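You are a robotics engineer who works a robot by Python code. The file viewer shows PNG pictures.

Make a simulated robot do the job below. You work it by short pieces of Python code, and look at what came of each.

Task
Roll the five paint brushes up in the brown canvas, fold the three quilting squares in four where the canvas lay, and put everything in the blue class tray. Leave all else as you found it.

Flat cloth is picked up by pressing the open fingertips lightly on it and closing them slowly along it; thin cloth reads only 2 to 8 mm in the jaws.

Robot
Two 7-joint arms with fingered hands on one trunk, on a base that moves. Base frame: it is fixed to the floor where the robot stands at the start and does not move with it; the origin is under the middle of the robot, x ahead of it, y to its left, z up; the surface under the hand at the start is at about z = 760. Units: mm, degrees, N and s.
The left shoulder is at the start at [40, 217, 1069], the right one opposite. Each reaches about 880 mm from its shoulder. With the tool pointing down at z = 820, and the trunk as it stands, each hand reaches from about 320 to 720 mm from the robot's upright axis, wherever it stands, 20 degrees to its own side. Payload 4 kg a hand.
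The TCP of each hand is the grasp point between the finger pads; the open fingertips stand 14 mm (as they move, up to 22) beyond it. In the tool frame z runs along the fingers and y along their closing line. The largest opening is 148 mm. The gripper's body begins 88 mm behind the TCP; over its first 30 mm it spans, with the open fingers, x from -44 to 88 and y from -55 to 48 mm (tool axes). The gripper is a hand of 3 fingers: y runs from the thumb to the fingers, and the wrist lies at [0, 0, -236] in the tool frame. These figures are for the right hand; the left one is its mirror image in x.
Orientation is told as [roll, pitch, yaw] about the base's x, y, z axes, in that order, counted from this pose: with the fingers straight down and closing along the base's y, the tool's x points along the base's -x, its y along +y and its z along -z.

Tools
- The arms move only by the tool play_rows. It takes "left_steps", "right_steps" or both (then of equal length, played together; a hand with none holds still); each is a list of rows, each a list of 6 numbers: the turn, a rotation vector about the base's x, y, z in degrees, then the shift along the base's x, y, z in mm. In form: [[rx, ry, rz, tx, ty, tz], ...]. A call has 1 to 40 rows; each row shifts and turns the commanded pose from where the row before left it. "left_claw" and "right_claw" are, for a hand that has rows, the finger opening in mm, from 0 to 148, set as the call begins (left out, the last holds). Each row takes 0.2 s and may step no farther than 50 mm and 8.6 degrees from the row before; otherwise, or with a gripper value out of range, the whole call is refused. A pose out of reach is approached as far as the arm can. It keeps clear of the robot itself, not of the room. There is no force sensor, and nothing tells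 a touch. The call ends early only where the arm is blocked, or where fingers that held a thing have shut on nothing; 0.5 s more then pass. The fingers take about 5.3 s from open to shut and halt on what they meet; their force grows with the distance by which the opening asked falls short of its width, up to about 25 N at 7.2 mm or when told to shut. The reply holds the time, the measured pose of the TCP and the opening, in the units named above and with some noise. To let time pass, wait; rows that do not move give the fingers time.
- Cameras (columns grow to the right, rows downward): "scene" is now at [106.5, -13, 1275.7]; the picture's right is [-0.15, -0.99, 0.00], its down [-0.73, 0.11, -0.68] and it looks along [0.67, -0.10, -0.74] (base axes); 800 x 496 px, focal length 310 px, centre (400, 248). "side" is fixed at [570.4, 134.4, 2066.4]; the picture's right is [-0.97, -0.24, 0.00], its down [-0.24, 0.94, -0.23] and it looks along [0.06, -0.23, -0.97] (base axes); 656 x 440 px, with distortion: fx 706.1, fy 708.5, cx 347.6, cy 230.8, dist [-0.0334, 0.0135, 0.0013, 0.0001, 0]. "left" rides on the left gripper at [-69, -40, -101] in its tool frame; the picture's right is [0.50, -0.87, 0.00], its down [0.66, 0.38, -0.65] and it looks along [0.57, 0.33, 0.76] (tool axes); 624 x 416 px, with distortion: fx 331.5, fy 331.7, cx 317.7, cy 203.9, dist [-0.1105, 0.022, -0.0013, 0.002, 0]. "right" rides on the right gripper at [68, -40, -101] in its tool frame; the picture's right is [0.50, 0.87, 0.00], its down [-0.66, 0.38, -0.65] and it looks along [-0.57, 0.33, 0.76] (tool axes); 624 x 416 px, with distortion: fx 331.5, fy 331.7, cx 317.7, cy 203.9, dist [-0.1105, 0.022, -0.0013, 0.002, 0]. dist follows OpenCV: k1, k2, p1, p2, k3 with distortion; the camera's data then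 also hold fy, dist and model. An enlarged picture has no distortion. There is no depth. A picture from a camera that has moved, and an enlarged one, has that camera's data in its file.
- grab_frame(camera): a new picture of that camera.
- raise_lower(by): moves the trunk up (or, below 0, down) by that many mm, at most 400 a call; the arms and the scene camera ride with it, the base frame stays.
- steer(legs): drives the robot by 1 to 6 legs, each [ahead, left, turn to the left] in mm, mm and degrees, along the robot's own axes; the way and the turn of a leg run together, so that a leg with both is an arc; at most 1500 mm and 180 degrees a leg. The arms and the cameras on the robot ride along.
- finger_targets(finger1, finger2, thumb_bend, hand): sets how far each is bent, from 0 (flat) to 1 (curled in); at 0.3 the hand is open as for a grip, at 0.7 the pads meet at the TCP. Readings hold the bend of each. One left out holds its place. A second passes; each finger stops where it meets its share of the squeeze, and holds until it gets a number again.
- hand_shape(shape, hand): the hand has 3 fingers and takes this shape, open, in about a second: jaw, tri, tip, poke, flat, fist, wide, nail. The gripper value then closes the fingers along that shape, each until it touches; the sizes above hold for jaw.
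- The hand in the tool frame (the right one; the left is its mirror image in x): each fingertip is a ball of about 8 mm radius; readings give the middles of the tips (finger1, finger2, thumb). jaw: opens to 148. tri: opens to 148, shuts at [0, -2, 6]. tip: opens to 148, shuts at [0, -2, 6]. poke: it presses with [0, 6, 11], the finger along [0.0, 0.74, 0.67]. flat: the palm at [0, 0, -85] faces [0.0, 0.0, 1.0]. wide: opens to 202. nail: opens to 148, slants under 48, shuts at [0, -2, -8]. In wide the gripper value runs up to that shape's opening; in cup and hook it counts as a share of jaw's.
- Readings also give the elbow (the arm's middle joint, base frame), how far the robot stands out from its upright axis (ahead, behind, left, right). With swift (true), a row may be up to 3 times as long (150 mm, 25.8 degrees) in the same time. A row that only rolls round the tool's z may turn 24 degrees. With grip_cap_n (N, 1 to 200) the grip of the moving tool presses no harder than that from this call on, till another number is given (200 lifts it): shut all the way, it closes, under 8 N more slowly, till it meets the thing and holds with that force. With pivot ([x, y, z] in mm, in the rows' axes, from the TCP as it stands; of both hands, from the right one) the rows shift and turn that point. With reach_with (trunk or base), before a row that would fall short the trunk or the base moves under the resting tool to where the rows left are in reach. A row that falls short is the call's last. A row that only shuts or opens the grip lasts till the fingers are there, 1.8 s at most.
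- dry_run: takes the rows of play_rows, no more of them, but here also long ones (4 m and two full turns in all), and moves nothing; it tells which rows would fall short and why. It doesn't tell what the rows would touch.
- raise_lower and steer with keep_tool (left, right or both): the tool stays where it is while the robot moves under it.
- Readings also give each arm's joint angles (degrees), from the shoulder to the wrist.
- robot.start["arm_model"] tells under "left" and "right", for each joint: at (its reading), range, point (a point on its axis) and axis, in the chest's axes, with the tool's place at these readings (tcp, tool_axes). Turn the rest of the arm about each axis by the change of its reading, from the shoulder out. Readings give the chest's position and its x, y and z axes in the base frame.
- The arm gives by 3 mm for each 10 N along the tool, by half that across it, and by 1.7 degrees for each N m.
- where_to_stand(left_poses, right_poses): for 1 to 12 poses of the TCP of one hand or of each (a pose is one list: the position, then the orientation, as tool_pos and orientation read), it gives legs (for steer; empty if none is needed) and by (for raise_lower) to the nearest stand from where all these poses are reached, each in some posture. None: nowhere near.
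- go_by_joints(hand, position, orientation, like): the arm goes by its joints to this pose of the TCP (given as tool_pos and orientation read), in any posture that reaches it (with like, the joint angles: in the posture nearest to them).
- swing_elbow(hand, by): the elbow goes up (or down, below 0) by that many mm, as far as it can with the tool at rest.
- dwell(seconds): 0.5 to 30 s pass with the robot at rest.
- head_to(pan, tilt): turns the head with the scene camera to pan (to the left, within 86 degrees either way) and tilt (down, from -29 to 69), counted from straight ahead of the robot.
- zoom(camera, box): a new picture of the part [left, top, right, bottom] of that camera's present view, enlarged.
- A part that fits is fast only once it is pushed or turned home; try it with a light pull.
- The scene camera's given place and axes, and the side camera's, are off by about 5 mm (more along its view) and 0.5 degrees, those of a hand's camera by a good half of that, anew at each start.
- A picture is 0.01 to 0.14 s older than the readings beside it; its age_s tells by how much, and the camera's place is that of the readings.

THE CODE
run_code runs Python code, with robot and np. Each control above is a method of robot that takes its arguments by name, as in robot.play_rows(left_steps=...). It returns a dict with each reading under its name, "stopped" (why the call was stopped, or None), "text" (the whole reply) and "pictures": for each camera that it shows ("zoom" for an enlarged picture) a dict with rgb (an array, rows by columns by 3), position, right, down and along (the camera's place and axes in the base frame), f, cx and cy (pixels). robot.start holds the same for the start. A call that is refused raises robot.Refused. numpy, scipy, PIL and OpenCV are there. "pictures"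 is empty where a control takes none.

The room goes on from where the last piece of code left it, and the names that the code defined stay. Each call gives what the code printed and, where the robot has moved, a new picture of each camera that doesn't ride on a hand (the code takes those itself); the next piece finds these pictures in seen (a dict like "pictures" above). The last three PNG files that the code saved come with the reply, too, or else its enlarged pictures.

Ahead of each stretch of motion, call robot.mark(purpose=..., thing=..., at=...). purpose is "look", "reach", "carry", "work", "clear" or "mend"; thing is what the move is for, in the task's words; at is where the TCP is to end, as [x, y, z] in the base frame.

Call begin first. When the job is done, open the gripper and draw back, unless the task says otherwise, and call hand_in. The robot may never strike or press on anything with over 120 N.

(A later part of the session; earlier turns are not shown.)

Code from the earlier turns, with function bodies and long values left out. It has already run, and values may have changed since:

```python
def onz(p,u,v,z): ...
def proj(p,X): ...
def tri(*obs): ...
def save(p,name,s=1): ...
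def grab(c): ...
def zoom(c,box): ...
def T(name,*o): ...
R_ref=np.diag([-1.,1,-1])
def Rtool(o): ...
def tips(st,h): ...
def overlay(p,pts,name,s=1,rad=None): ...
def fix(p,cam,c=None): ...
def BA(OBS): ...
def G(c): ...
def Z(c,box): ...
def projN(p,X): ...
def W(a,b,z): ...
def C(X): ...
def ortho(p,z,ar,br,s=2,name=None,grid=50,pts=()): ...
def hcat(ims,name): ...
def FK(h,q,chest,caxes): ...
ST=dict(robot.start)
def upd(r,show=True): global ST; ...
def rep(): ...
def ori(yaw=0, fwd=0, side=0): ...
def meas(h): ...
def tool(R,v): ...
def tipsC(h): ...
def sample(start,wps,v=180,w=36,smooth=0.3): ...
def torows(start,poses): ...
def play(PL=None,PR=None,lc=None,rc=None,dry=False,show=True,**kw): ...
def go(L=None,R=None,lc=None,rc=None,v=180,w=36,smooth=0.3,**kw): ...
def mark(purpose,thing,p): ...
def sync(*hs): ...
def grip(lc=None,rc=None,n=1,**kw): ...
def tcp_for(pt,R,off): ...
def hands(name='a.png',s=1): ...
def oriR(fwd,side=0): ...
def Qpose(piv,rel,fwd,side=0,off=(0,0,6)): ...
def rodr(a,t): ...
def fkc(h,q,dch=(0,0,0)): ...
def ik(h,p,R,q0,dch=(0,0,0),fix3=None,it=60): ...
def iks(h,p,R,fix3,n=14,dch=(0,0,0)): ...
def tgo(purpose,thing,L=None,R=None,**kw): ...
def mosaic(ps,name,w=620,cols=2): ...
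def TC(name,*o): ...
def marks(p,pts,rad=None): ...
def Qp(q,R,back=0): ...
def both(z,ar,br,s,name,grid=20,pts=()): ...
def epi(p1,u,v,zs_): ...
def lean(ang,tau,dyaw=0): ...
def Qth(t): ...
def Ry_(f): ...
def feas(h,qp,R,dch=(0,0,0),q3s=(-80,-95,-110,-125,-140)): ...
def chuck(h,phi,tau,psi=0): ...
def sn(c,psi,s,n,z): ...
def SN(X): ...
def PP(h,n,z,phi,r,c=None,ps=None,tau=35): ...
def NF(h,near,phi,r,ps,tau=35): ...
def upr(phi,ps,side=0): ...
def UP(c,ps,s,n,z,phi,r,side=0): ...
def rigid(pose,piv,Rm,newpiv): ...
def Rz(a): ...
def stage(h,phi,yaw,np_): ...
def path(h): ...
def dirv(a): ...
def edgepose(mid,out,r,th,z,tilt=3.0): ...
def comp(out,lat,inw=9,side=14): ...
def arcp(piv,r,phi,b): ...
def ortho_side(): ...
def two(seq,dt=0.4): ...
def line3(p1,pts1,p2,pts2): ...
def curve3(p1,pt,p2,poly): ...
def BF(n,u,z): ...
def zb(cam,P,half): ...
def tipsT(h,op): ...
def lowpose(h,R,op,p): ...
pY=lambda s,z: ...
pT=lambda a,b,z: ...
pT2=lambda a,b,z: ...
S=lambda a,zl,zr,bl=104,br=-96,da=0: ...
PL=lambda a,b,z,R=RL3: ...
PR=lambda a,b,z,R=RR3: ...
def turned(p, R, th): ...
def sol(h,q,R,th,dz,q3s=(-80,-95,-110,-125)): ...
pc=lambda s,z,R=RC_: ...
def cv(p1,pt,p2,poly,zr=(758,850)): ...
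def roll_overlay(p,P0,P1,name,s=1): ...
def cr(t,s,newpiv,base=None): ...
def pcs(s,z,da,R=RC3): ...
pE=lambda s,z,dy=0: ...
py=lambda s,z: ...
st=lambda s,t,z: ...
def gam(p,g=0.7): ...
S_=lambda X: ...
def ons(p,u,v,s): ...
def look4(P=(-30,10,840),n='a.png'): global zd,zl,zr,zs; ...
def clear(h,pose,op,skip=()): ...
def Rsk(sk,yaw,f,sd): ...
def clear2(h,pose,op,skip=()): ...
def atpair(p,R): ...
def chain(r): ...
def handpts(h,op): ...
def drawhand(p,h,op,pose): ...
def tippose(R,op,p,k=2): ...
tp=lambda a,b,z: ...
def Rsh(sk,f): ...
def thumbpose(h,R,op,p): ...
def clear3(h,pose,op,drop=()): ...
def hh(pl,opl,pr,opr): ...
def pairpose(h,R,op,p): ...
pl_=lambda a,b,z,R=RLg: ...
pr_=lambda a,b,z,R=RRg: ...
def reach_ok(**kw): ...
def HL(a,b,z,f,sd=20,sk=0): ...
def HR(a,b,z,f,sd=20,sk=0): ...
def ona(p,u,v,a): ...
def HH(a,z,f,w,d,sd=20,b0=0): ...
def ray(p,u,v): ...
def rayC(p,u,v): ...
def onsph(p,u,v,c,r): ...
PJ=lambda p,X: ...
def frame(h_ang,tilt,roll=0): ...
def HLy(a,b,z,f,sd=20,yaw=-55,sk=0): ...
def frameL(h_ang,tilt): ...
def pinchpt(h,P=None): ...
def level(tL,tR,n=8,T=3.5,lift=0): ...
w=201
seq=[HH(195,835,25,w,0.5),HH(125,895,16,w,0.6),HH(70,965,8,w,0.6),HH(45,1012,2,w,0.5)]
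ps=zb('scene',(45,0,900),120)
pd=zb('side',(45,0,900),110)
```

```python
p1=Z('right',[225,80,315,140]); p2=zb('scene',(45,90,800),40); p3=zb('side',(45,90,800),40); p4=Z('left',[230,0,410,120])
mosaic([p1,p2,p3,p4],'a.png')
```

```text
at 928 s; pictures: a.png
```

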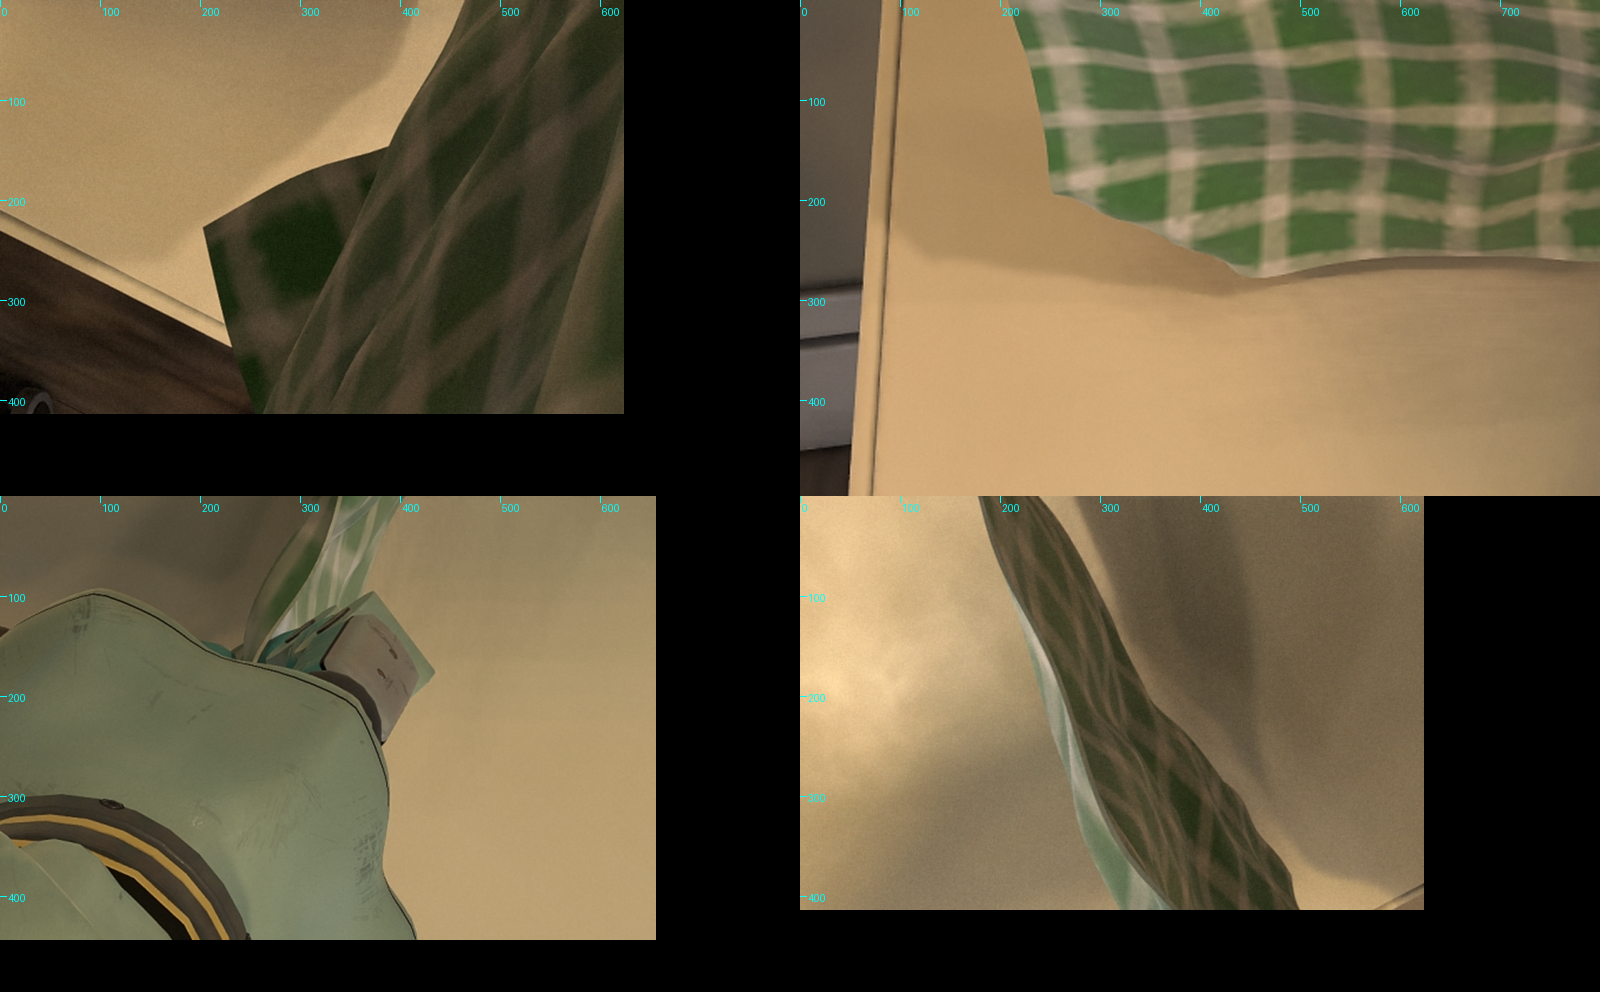

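```python
for z in (762,775,790,805): print(z,C(onz(p1,203,228,z)).round(),'crease ends',C(onz(p2,252,195,z)).round(),C(onz(p2,450,278,z)).round(),'edge mid',C(onz(p2,700,257,z)).round(),'right corner',C(onz(ps,558,307,z)).round())
pr=G('right'); p5=Z('right',[290,0,440,100]); mosaic([p5],'a.png',cols=1)
```

```text
762 [ 74. 154. 762.] crease ends [ 92. 135. 762.] [ 60.  82. 762.] edge mid [ 57.  17. 762.] right corner [  71. -120.  762.]
775 [ 74. 140. 775.] crease ends [ 83. 132. 775.] [ 52.  81. 775.] edge mid [ 49.  17. 775.] right corner [  63. -118.  775.]
790 [ 75. 123. 790.] crease ends [ 73. 129. 790.] [ 43.  79. 790.] edge mid [ 40.  16. 790.] right corner [  53. -115.  790.]
805 [ 75. 107. 805.] crease ends [ 64. 126. 805.] [ 34.  77. 805.] edge mid [ 31.  16. 805.] right corner [  44. -113.  805.]
at 928 s; pictures: a.png
```

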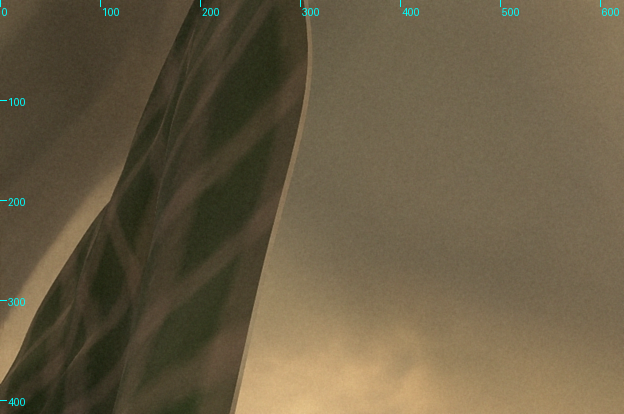

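```python
w=200
seq=[HH(48,996,0,w,0.4),HH(20,975,-3,w,0.4),HH(-30,932,-8,w,0.6),HH(-85,878,-13,w,0.6),HH(-135,832,-16,w,0.6)]
tgo('work','green quilting square',**two(seq),smooth=0.5,grip_cap_n=7)
ps=zb('scene',(-40,0,780),120); pd=zb('side',(-40,0,780),120); mosaic([ps,pd],'a.png'); hands('b.png')
```

```text
left [-132.8  104.4  838.6] err [ 0.7 -0.6  1.2] [ 0.2 -0.  -0.1] grip 0.0 tipz [832.  834.2 829.8] q [  84   33 -125  109  -96   47   55] elb [-132.  403. 1219.]
right [-131.9 -103.   837.4] err [ 1.5 -1.  -0. ] [ 0.2 -0.2 -0. ] grip 0.0 tipz [829.2 834.  828.2] q [  84   36 -126  111  -97   46   57] elb [-125. -404. 1219.]
at 931 s; pictures: scene, side, a.png, b.png
```

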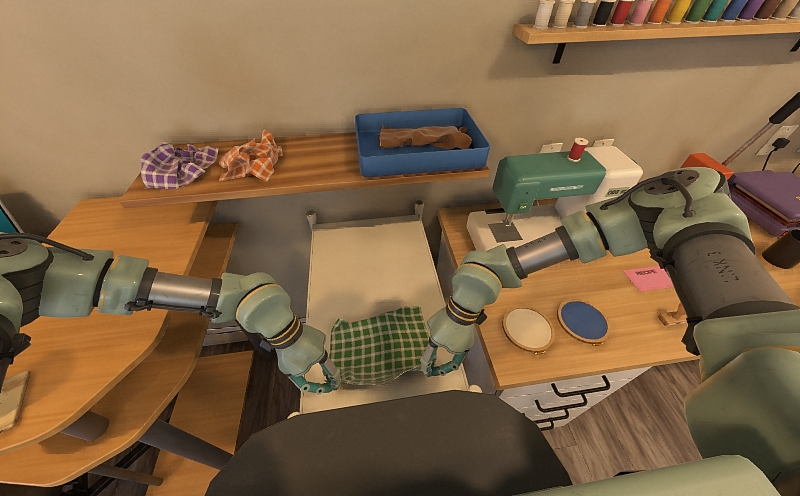

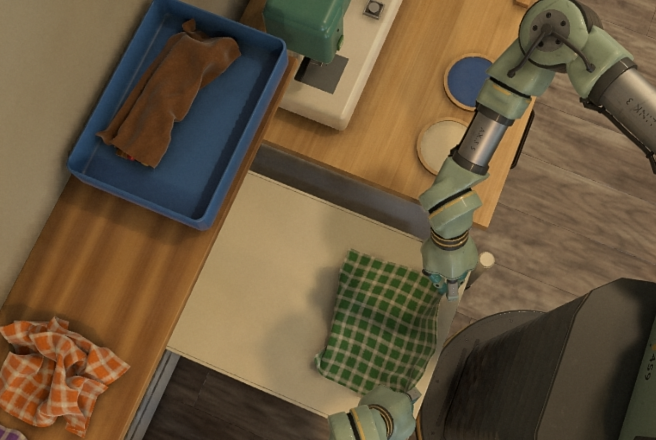

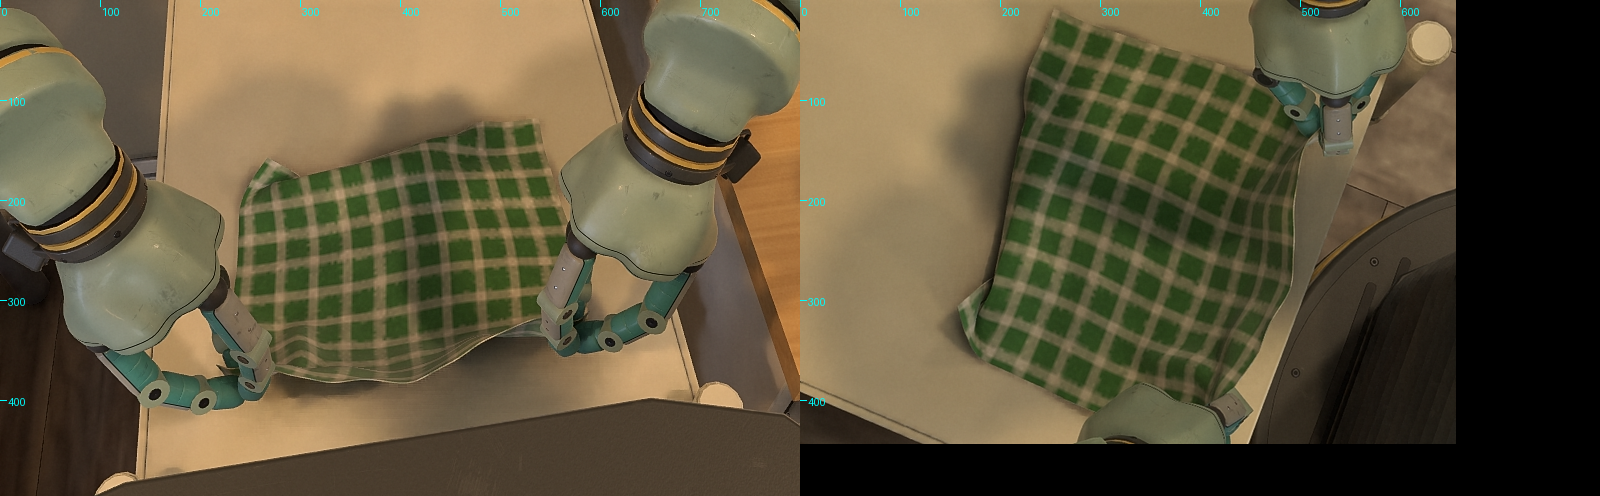

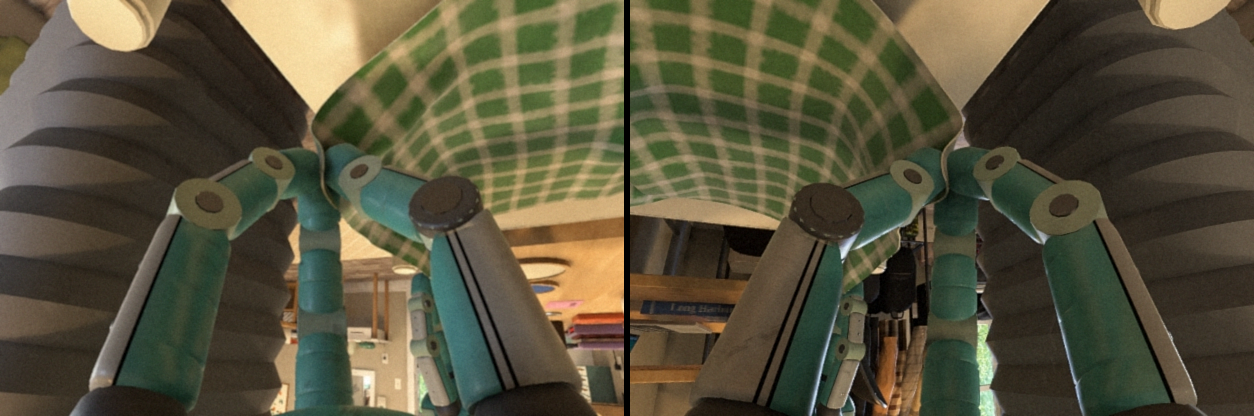

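```python
print(ST['stands out'],ST['chest position'],ST['trunk travel left (down, up)'])
am=robot.start['arm_model']['left']; print([ (j['range']) for j in am['joints']] if 'joints' in am else am)
pl=G('left'); pr=G('right'); mosaic([pl,pr,zb('side',(-190,0,760),130),zb('scene',(-170,0,760),150)],'a.png')
for f in (-15,-25):
    seq=[HH(-135,900,f,w,0.5),HH(-150,975,f,w,0.5),HH(-190,1000,f,w,0.5),HH(-192,930,f,w,0.5),HH(-150,925,f,w,0.5),HH(-90,900,-5,w,0.5)]
    go(dry=True,**two(seq))
```

```text
[460.0, 280.0, 470.0, 490.0] [123.3, 57.2, 1269.2] [-440.0, 65.0]
{'at': [108.32, 34.41, -85.29, 110.26, -112.77, 122.0, -54.12], 'range': [[-66.0, 170.0], [-23.0, 147.0], [-147.0, 147.0], [2.0, 144.0], [-164.0, 164.0], [-164.0, 164.0], [-172.0, 172.0]], 'point': [[35.3, 147.0, 0.9], [35.3, 217.2, 0.9], [121.0, 279.1, 29.6], [336.2, 398.9, 104.5], [381.8, 320.3, 128.0], [420.6, 137.7, 156.4], [421.2, 137.6, 101.4]], 'axis': [[0.0, -1.0, 0.0006], [-0.3185, 0.0005, 0.9479], [-0.782, -0.5653, -0.2625], [0.3614, -0.0682, -0.9299], [-0.2055, 0.967, -0.1508], [0.5022, 0.7026, 0.5041], [-0.01, 0.0016, 1.0]], 'slides': [False, False, False, False, False, False, False], 'tcp': [423.0, 137.3, -79.2], 'tool_axes': [[-1.0, -0.0004, -0.01], [-0.0004, 1.0, -0.0016], [0.01, -0.0016, -1.0]]}
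17 rows: every row is in reach
left fingertips at the last pose, as now bent (base frame): [[515.0, 103.0, 899.0], [513.0, 92.0, 902.0], [526.0, 95.0, 899.0]]
right fingertips at the last pose, as now bent (base frame): [[484.0, -109.0, 897.0], [482.0, -98.0, 900.0], [495.0, -104.0, 898.0]]
17 rows: every row is in reach
left fingertips at the last pose, as now bent (base frame): [[515.0, 103.0, 899.0], [513.0, 93.0, 902.0], [526.0, 96.0, 899.0]]
right fingertips at the last pose, as now bent (base frame): [[484.0, -109.0, 897.0], [482.0, -98.0, 900.0], [495.0, -104.0, 898.0]]
at 931 s; pictures: scene, side, a.png
```

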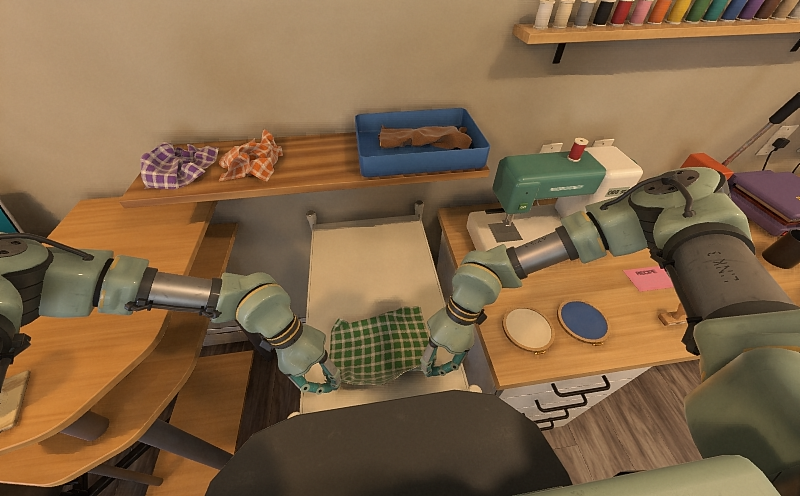

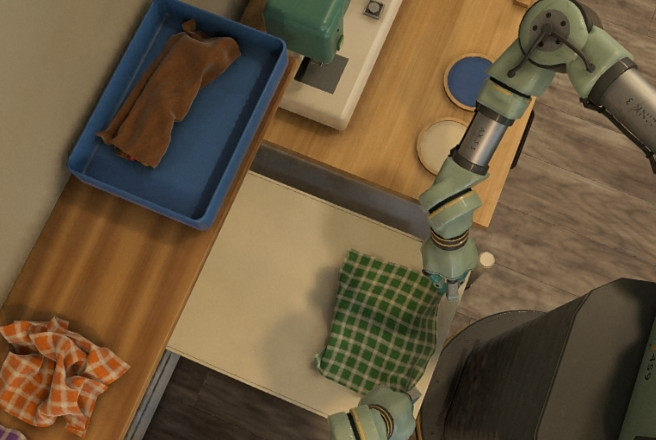

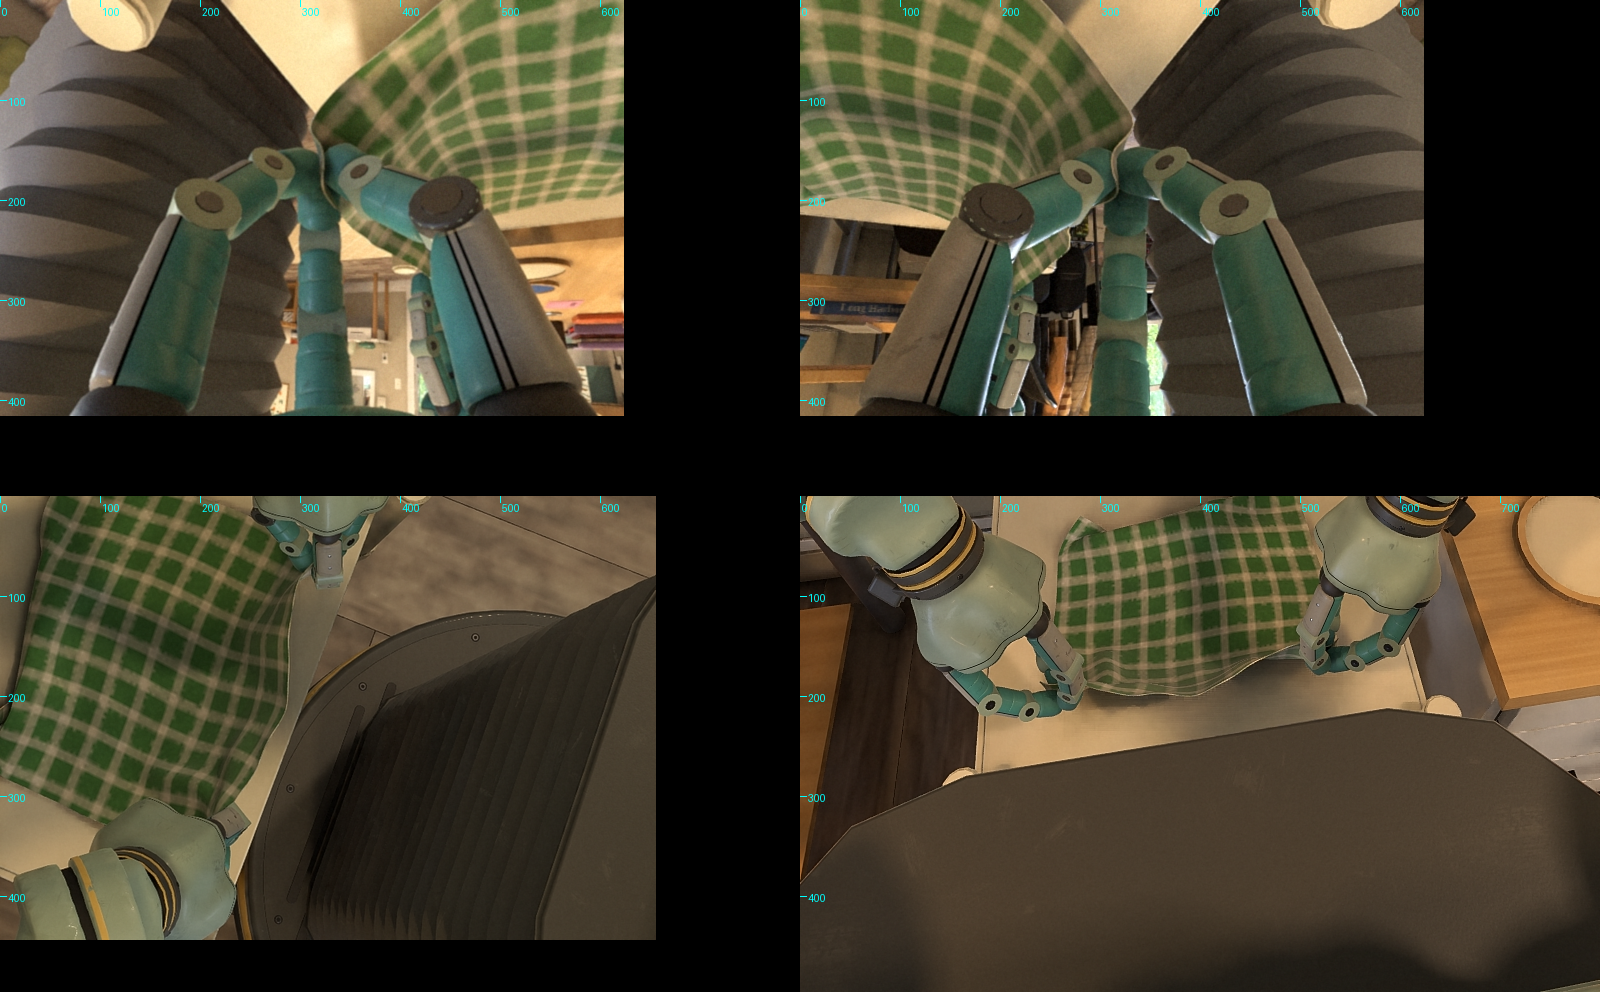

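```python
q1=zb('side',(-190,0,760),130); q2=zb('scene',(-170,0,760),150)
print(cv(q2,(590,213),q1,[(540,420),(640,130)],(900,1400)), cv(q2,(400,245),q1,[(540,420),(640,130)],(900,1400)))
for uv in [(372,30),(330,160),(270,330),(225,430)]: print(C(onz(q1,*uv,760)).round())
for s in [HH(-192,930,-20,w,0.5)]:
    for h,P in (('left',s[0]),('right',s[1])):
        A=handpts(h,0); X=P[0]+P[1].apply(A[:,:3]@R_ref.T); print((X[:,0]-A[:,3]).min())
```

```text
(np.float64(5.2), array([-274.9,  -75.4, 1148.5])) (np.float64(0.1), array([-275.8,   -2.6, 1145. ]))
[-165. -157.  760.]
[-171.  -54.  760.]
[-175.   76.  760.]
[-171.  152.  760.]
-213.88086100194175
-213.88086100194175
at 931 s; pictures: 2026_zoom.png, 2028_zoom.png
```

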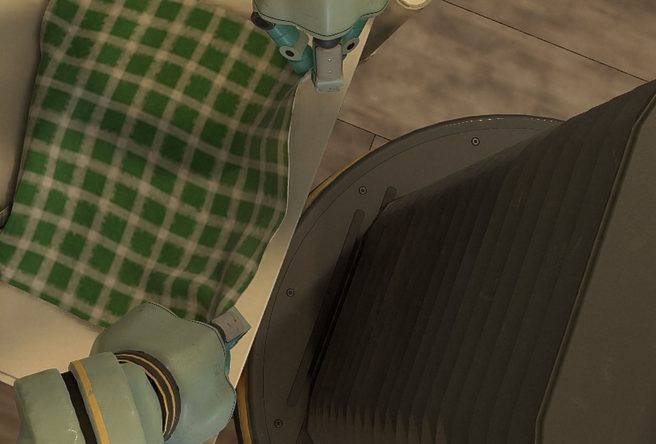

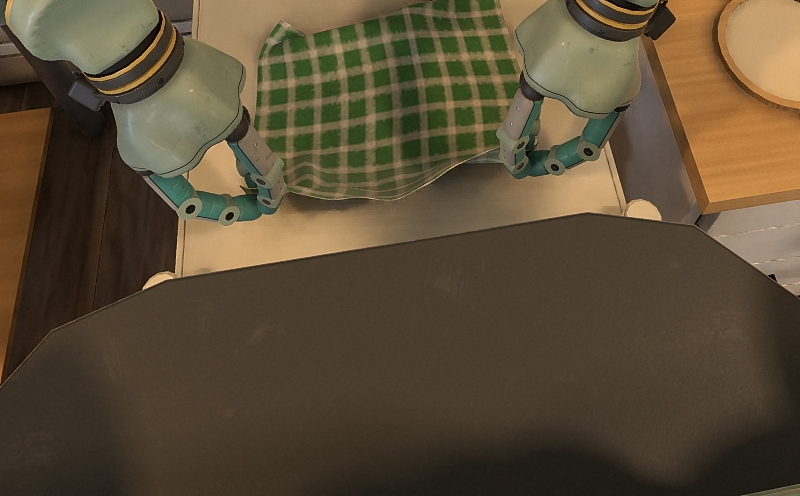

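```python
seq=[HH(-138,900,-17,w,0.6),HH(-160,965,-19,w,0.6),HH(-195,1003,-20,w,0.6),HH(-211,1000,-20,w,0.5),HH(-212,985,-20,w,0.5),HH(-210,925,-20,w,0.9)]
tgo('mend','green quilting square',**two(seq),smooth=0.6,grip_cap_n=7)
pd=zb('side',(-190,0,800),120); mosaic([G('left'),G('right'),pd],'a.png')
```

```text
left [-207.   105.   931.7] err [ 1.1 -0.   1.4] [ 0.   0.  -0.2] grip 0.0 tipz [925.7 927.8 922.7] q [  94   39 -124  130  -99   52   69] elb [-145.  432. 1273.]
right [-206.9 -102.7  930.7] err [ 1.2 -0.7  0.4] [ 0.3  0.2 -0.2] grip 0.0 tipz [922.9 927.9 921.1] q [  93   41 -125  132 -100   52   71] elb [-141. -432. 1269.]
at 936 s; pictures: scene, side, a.png
```

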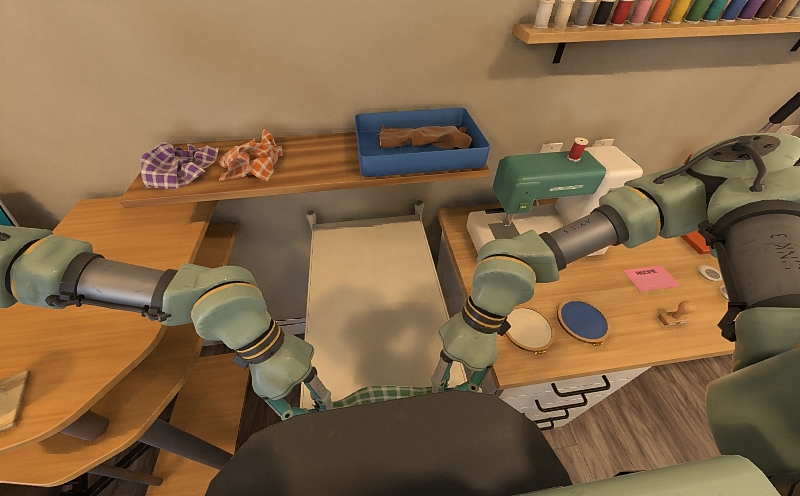

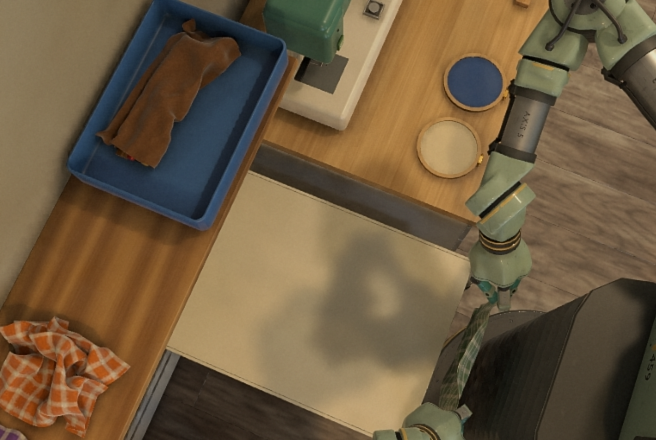

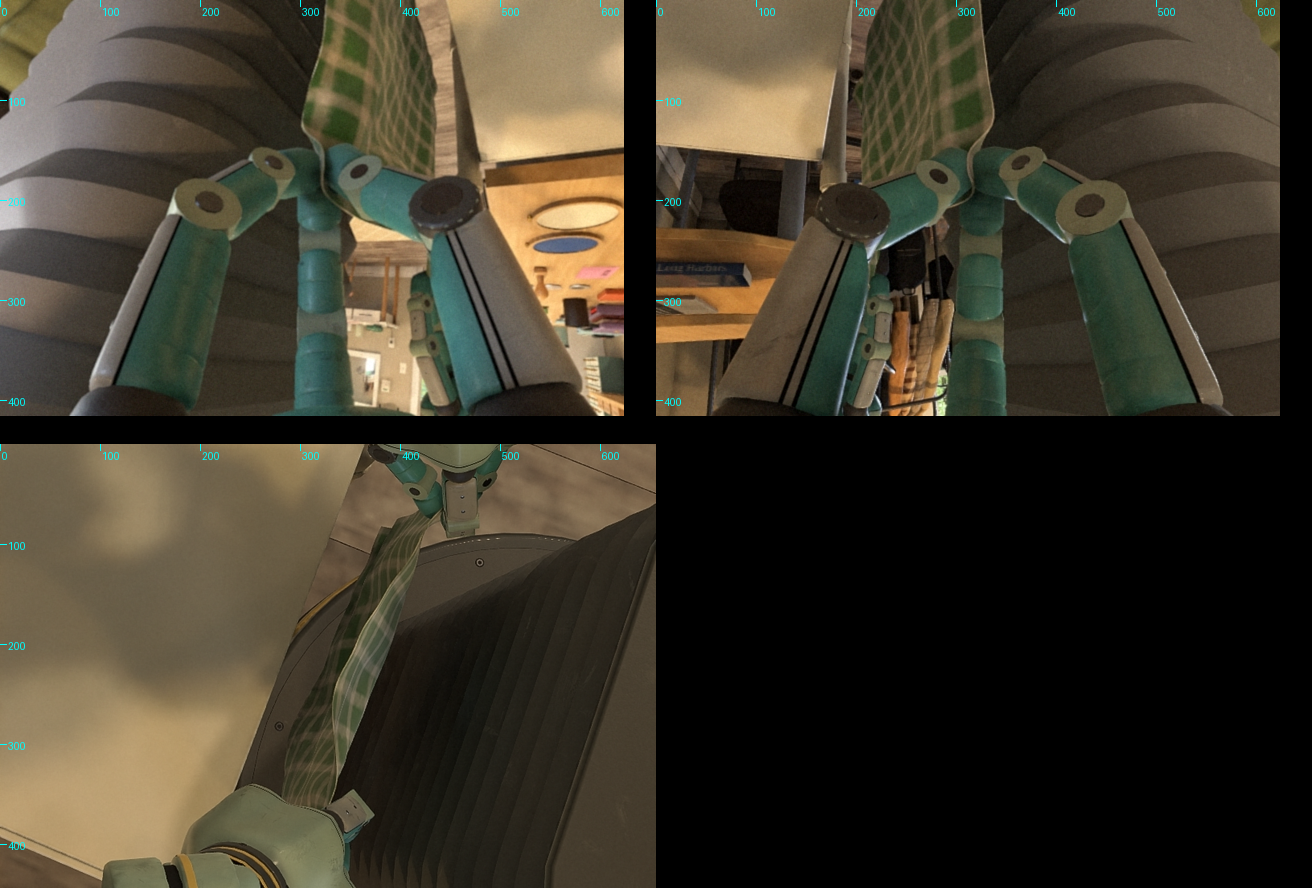

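```python
seq=[HH(-165,905,-15,w,0.5),HH(-100,870,-6,w,0.6),HH(-30,842,4,w,0.6),HH(60,820,14,w,0.7),HH(170,812,22,w,0.9)]
tgo('work','green quilting square',**two(seq),smooth=0.5,grip_cap_n=7)
ps=zb('scene',(60,0,780),100); pd=zb('side',(60,0,780),120); mosaic([ps,pd],'a.png'); hands('b.png')
```

```text
left [168.9 104.5 818.7] err [ 1.  -0.5  1.5] [-0.  -0.1  0.2] grip 0.0 tipz [808.7 810.9 814. ] q [  78   21 -117   65  -97   31   35] elb [-106.  329. 1181.]
right [ 169.2 -102.6  817.7] err [ 1.3 -0.5  0.5] [ 0.  -0.1 -0.1] grip 0.0 tipz [808.2 809.8 813.1] q [  78   23 -119   67  -98   29   38] elb [ -98. -329. 1185.]
at 942 s; pictures: scene, side, a.png, b.png
```

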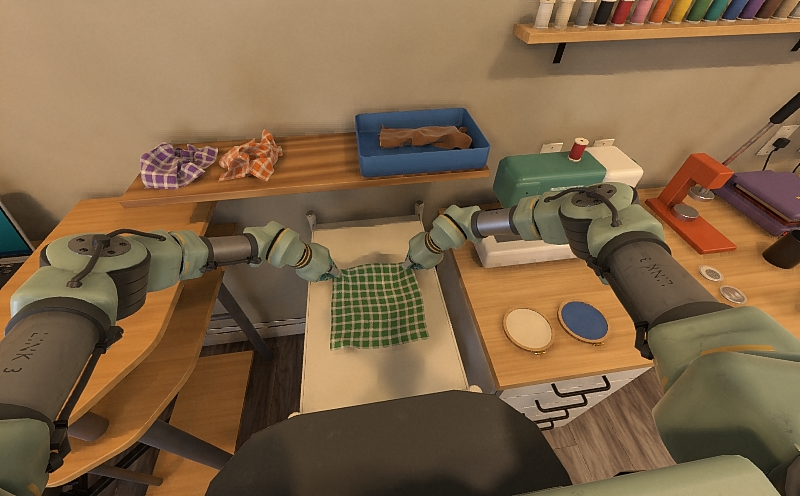

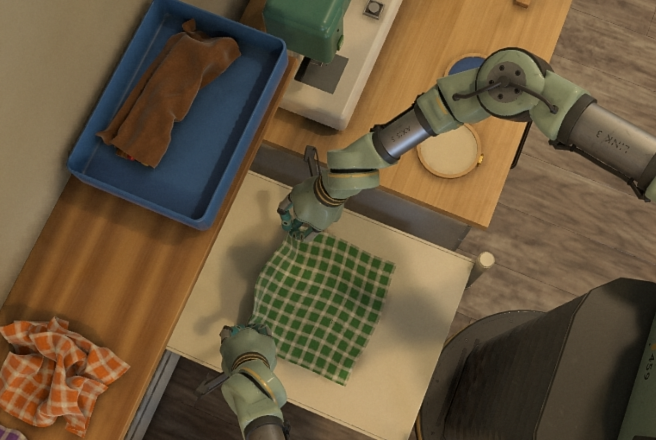

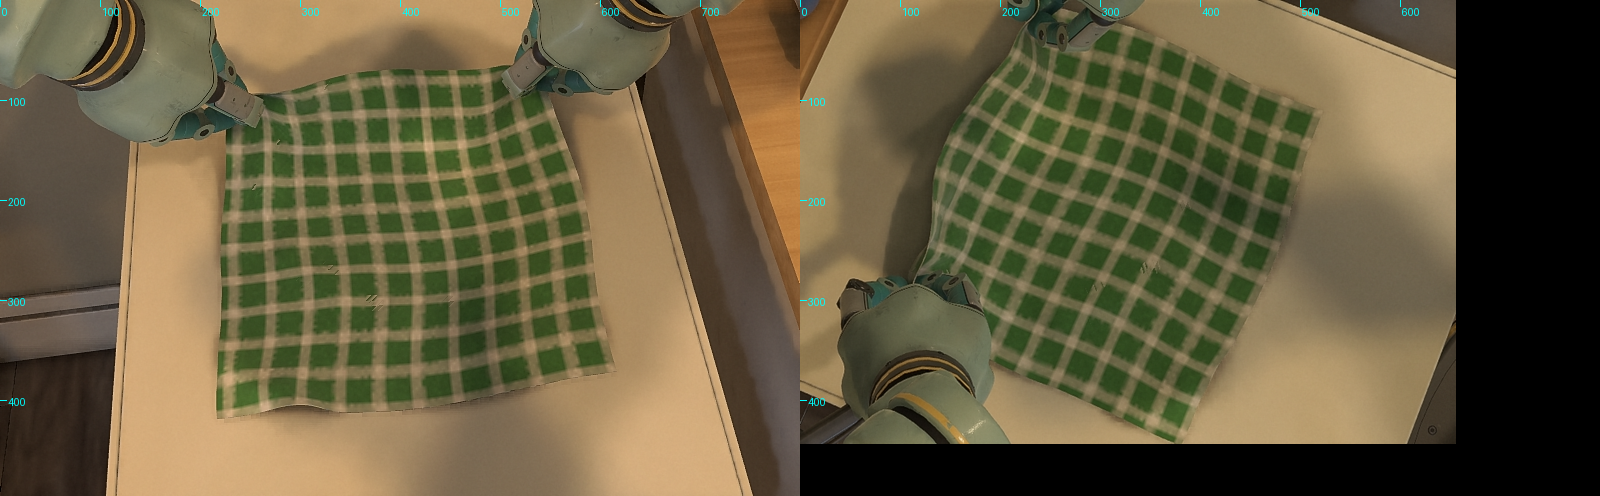

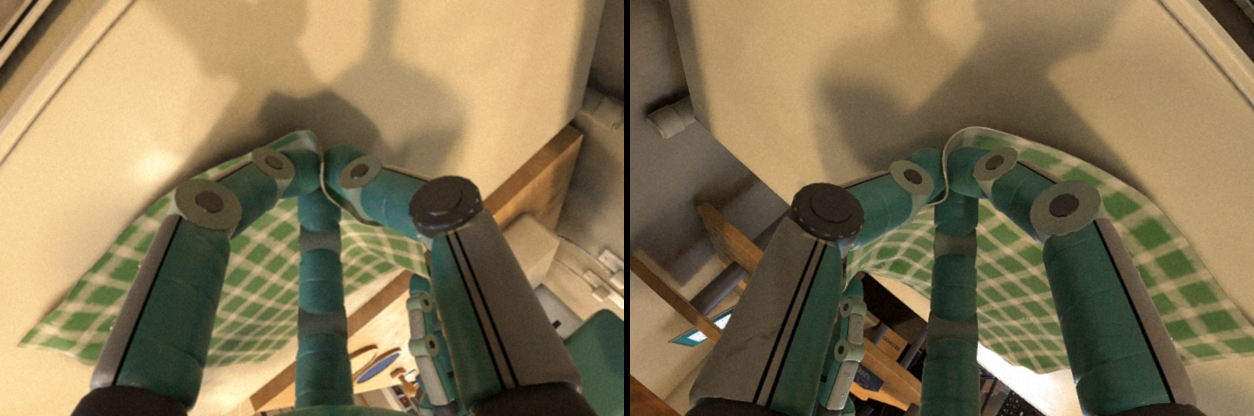

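```python
cl=C(onz(ps,218,418,762)); cr=C(onz(ps,616,371,762)); print(cl,cr,C(onz(pd,383,444,762)),C(onz(pd,520,110,762)),C(onz(ps,440,405,762)))
w=202
seq=[HH(150,835,22,w,0.4),HH(105,862,24,w,0.5),HH(55,862,26,w,0.5),HH(10,835,28,w,0.5),HH(-18,805,30,w,0.5)]
print(reach_ok(**two(seq)))
tgo('work','green quilting square',**two(seq),smooth=0.5,grip_cap_n=7)
ps=zb('scene',(10,0,780),100); pd=zb('side',(10,0,780),120); mosaic([ps,pd],'a.png'); hands('b.png')
```

```text
[-29.7 117.8 762. ] [ -31.2 -125.5  762. ] [-30.2 118.6 762. ] [ -29.1 -124.8  762. ] [-38.9 -15.5 762. ]
False
left hand would fall short: row 12, 13, 14 (row 12: joint 5 at its end (1 is at the shoulder); short by 12.0 mm and 1.0 degrees; another posture of the arm reaches the last pose; with reach_with the robot looks for a place from which the rows are in reach)
right hand would fall short: row 12, 13, 14 (row 12: joint 5 at its end (1 is at the shoulder); short by 13.0 mm and 1.0 degrees; another posture of the arm reaches the last pose; with reach_with the robot looks for a place from which the rows are in reach)
left fingertips at the last pose, as now bent (base frame): [[588.0, 93.0, 801.0], [585.0, 82.0, 803.0], [597.0, 85.0, 808.0]]
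right fingertips at the last pose, as now bent (base frame): [[557.0, -122.0, 801.0], [554.0, -110.0, 801.0], [566.0, -116.0, 807.0]]
Traceback (most recent call last):
  File "code352", line 5, in <module>
    tgo('work','green quilting square',**two(seq),smooth=0.5,grip_cap_n=7)
    ~~~^^^^^^^^^^^^^^^^^^^^^^^^^^^^^^^^^^^^^^^^^^^^^^^^^^^^^^^^^^^^^^^^^^^
  File "code32", line 8, in tgo
    if 'every row' not in r['text']: print(r['text']); raise RuntimeError('short')
                                                       ^^^^^^^^^^^^^^^^^^^^^^^^^^^
RuntimeError: short
at 942 s; pictures: scene, side
```

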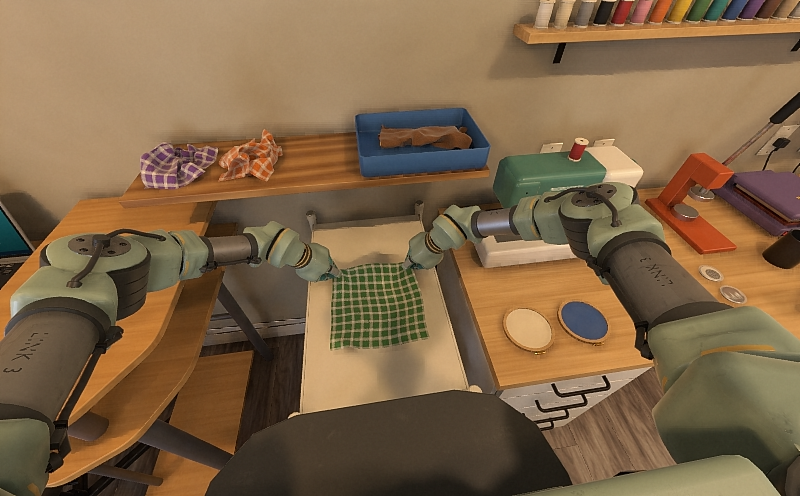

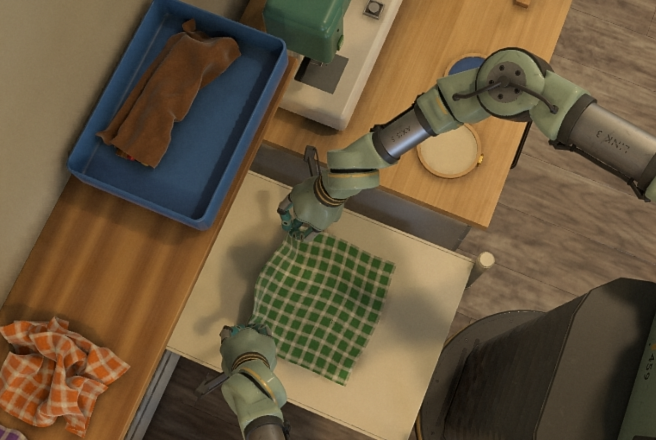

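```python
for f in (26,22,18,14):
  for sd in (20,12):
    seq=[HH(150,835,22,w,0.4),HH(105,862,22,w,0.5,sd),HH(55,862,f,w,0.5,sd),HH(10,835,f,w,0.5,sd),HH(-18,805,f,w,0.5,sd),HH(-30,775,f,w,0.5,sd),HH(-60,800,f,w+30,0.5,sd)]
    print(f,sd,reach_ok(**two(seq)))
```

```text
26 20 False
26 12 False
22 20 False
22 12 False
18 20 True
18 12 True
14 20 True
14 12 True
at 942 s; pictures: scene, side
```

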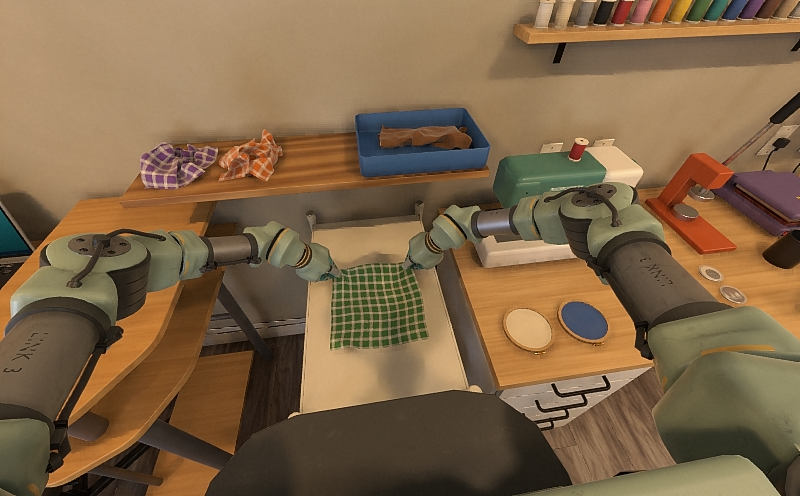

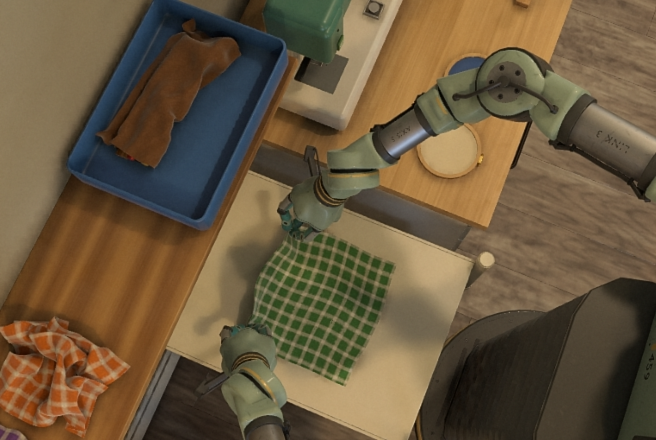

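```python
w=202
seq=[HH(150,835,22,w,0.4),HH(105,858,21,w,0.5,b0=-1),HH(55,855,19,w,0.5,b0=-3),HH(12,828,18,w,0.5,b0=-4),HH(-12,795,18,w,0.5,b0=-5)]
tgo('work','green quilting square',**two(seq),smooth=0.5,grip_cap_n=7)
ps=zb('scene',(10,0,780),100); pd=zb('side',(10,0,780),120); mosaic([ps,pd],'a.png'); hands('b.png')
```

```text
left [-13.3 100.1 801.9] err [ 0.4 -0.9  1.5] [ 0.  -0.4  0.3] grip 0.0 tipz [792.1 794.3 796.7] q [  75   34 -120  106 -153   44   85] elb [-143.  404. 1173.]
right [ -12.8 -109.1  800.3] err [ 1.  -1.1 -0.1] [ 0.2 -0.1 -0.2] grip 0.0 tipz [790.7 792.7 795.1] q [  74   38 -120  107 -153   43   85] elb [-142. -411. 1174.]
at 946 s; pictures: scene, side, a.png, b.png
```

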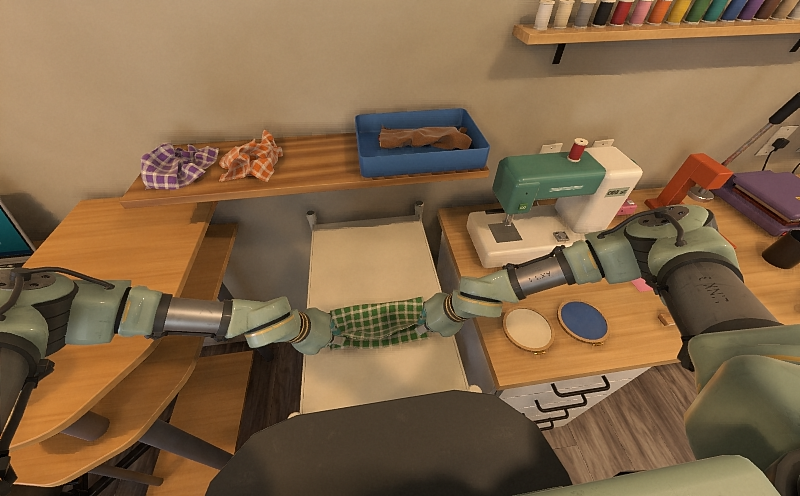

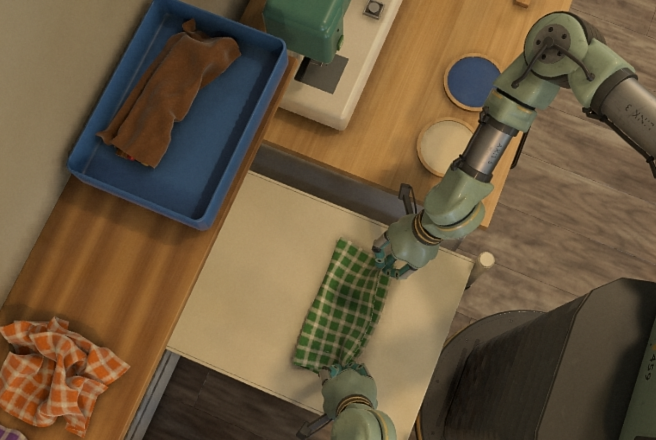

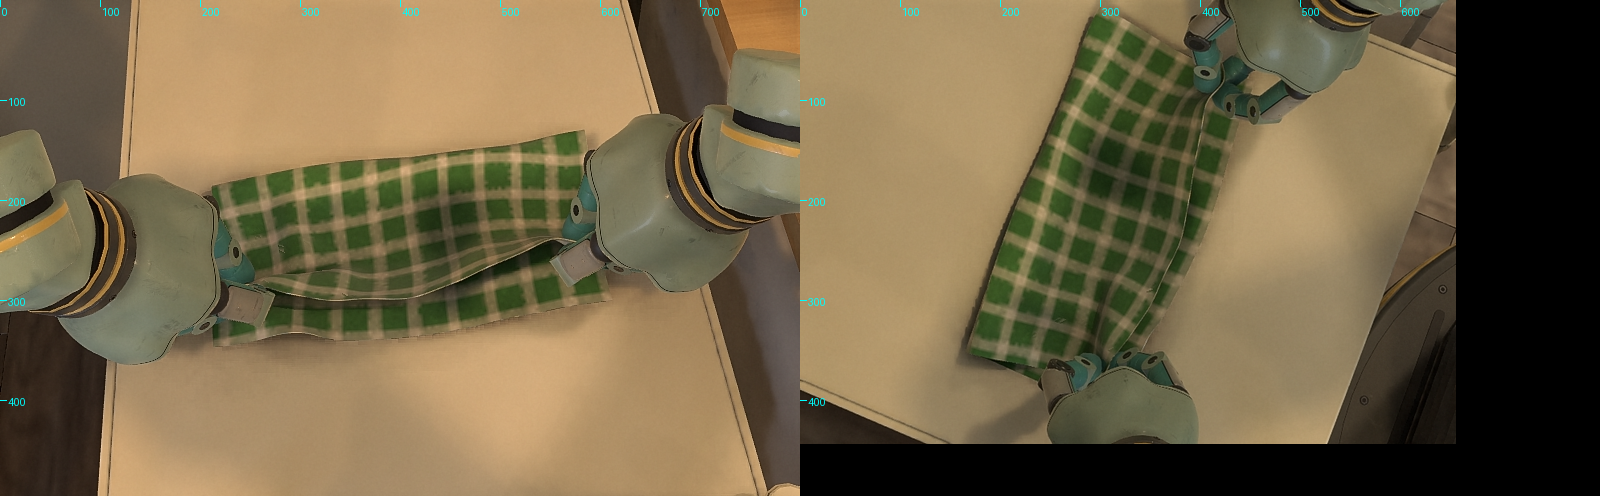

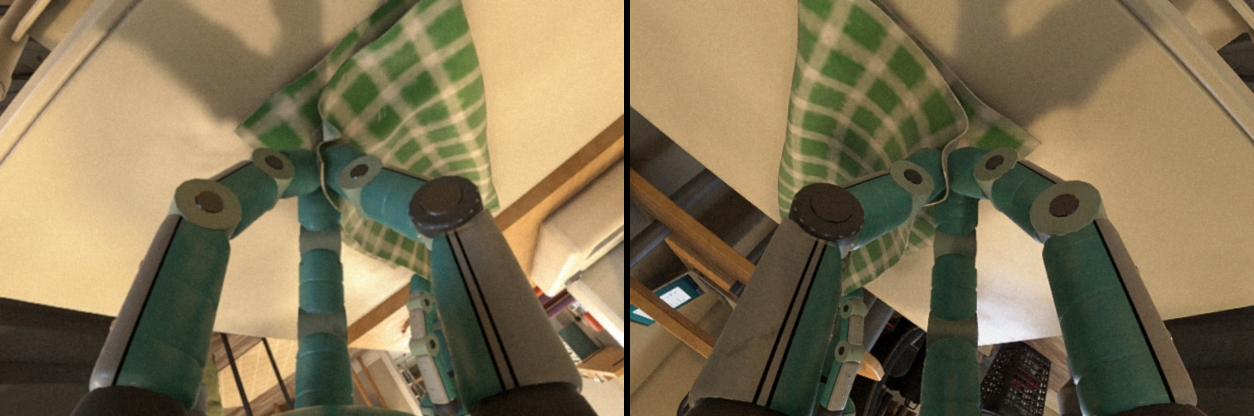

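```python
print(C(onz(ps,214,347,762)),C(onz(ps,609,301,762)),C(onz(ps,400,338,762)))
TC('foldL',(ps,212,186),(pd,168,354)); TC('foldR',(ps,582,131),(pd,292,17))
print(C(onz(pd,168,354,766)),C(onz(pd,292,17,766)),C(onz(pd,228,200,766)))
# count stripes in a rectified view
both(764,(-70,130),(-150,150),3,'a.png')
```

```text
[-30.4 118.  762. ] [ -32.3 -123.6  762. ] [-39.3   6.5 762. ]
foldL [ 74.  120.2 774.6] [0.9, 0.9]
foldR [  89.3 -125.3  766.8] [3.3, 3.3]
[ 74.5 120.9 766. ] [  89.1 -122.   766. ] [ 79.   11.5 766. ]
at 946 s; pictures: a.png
```

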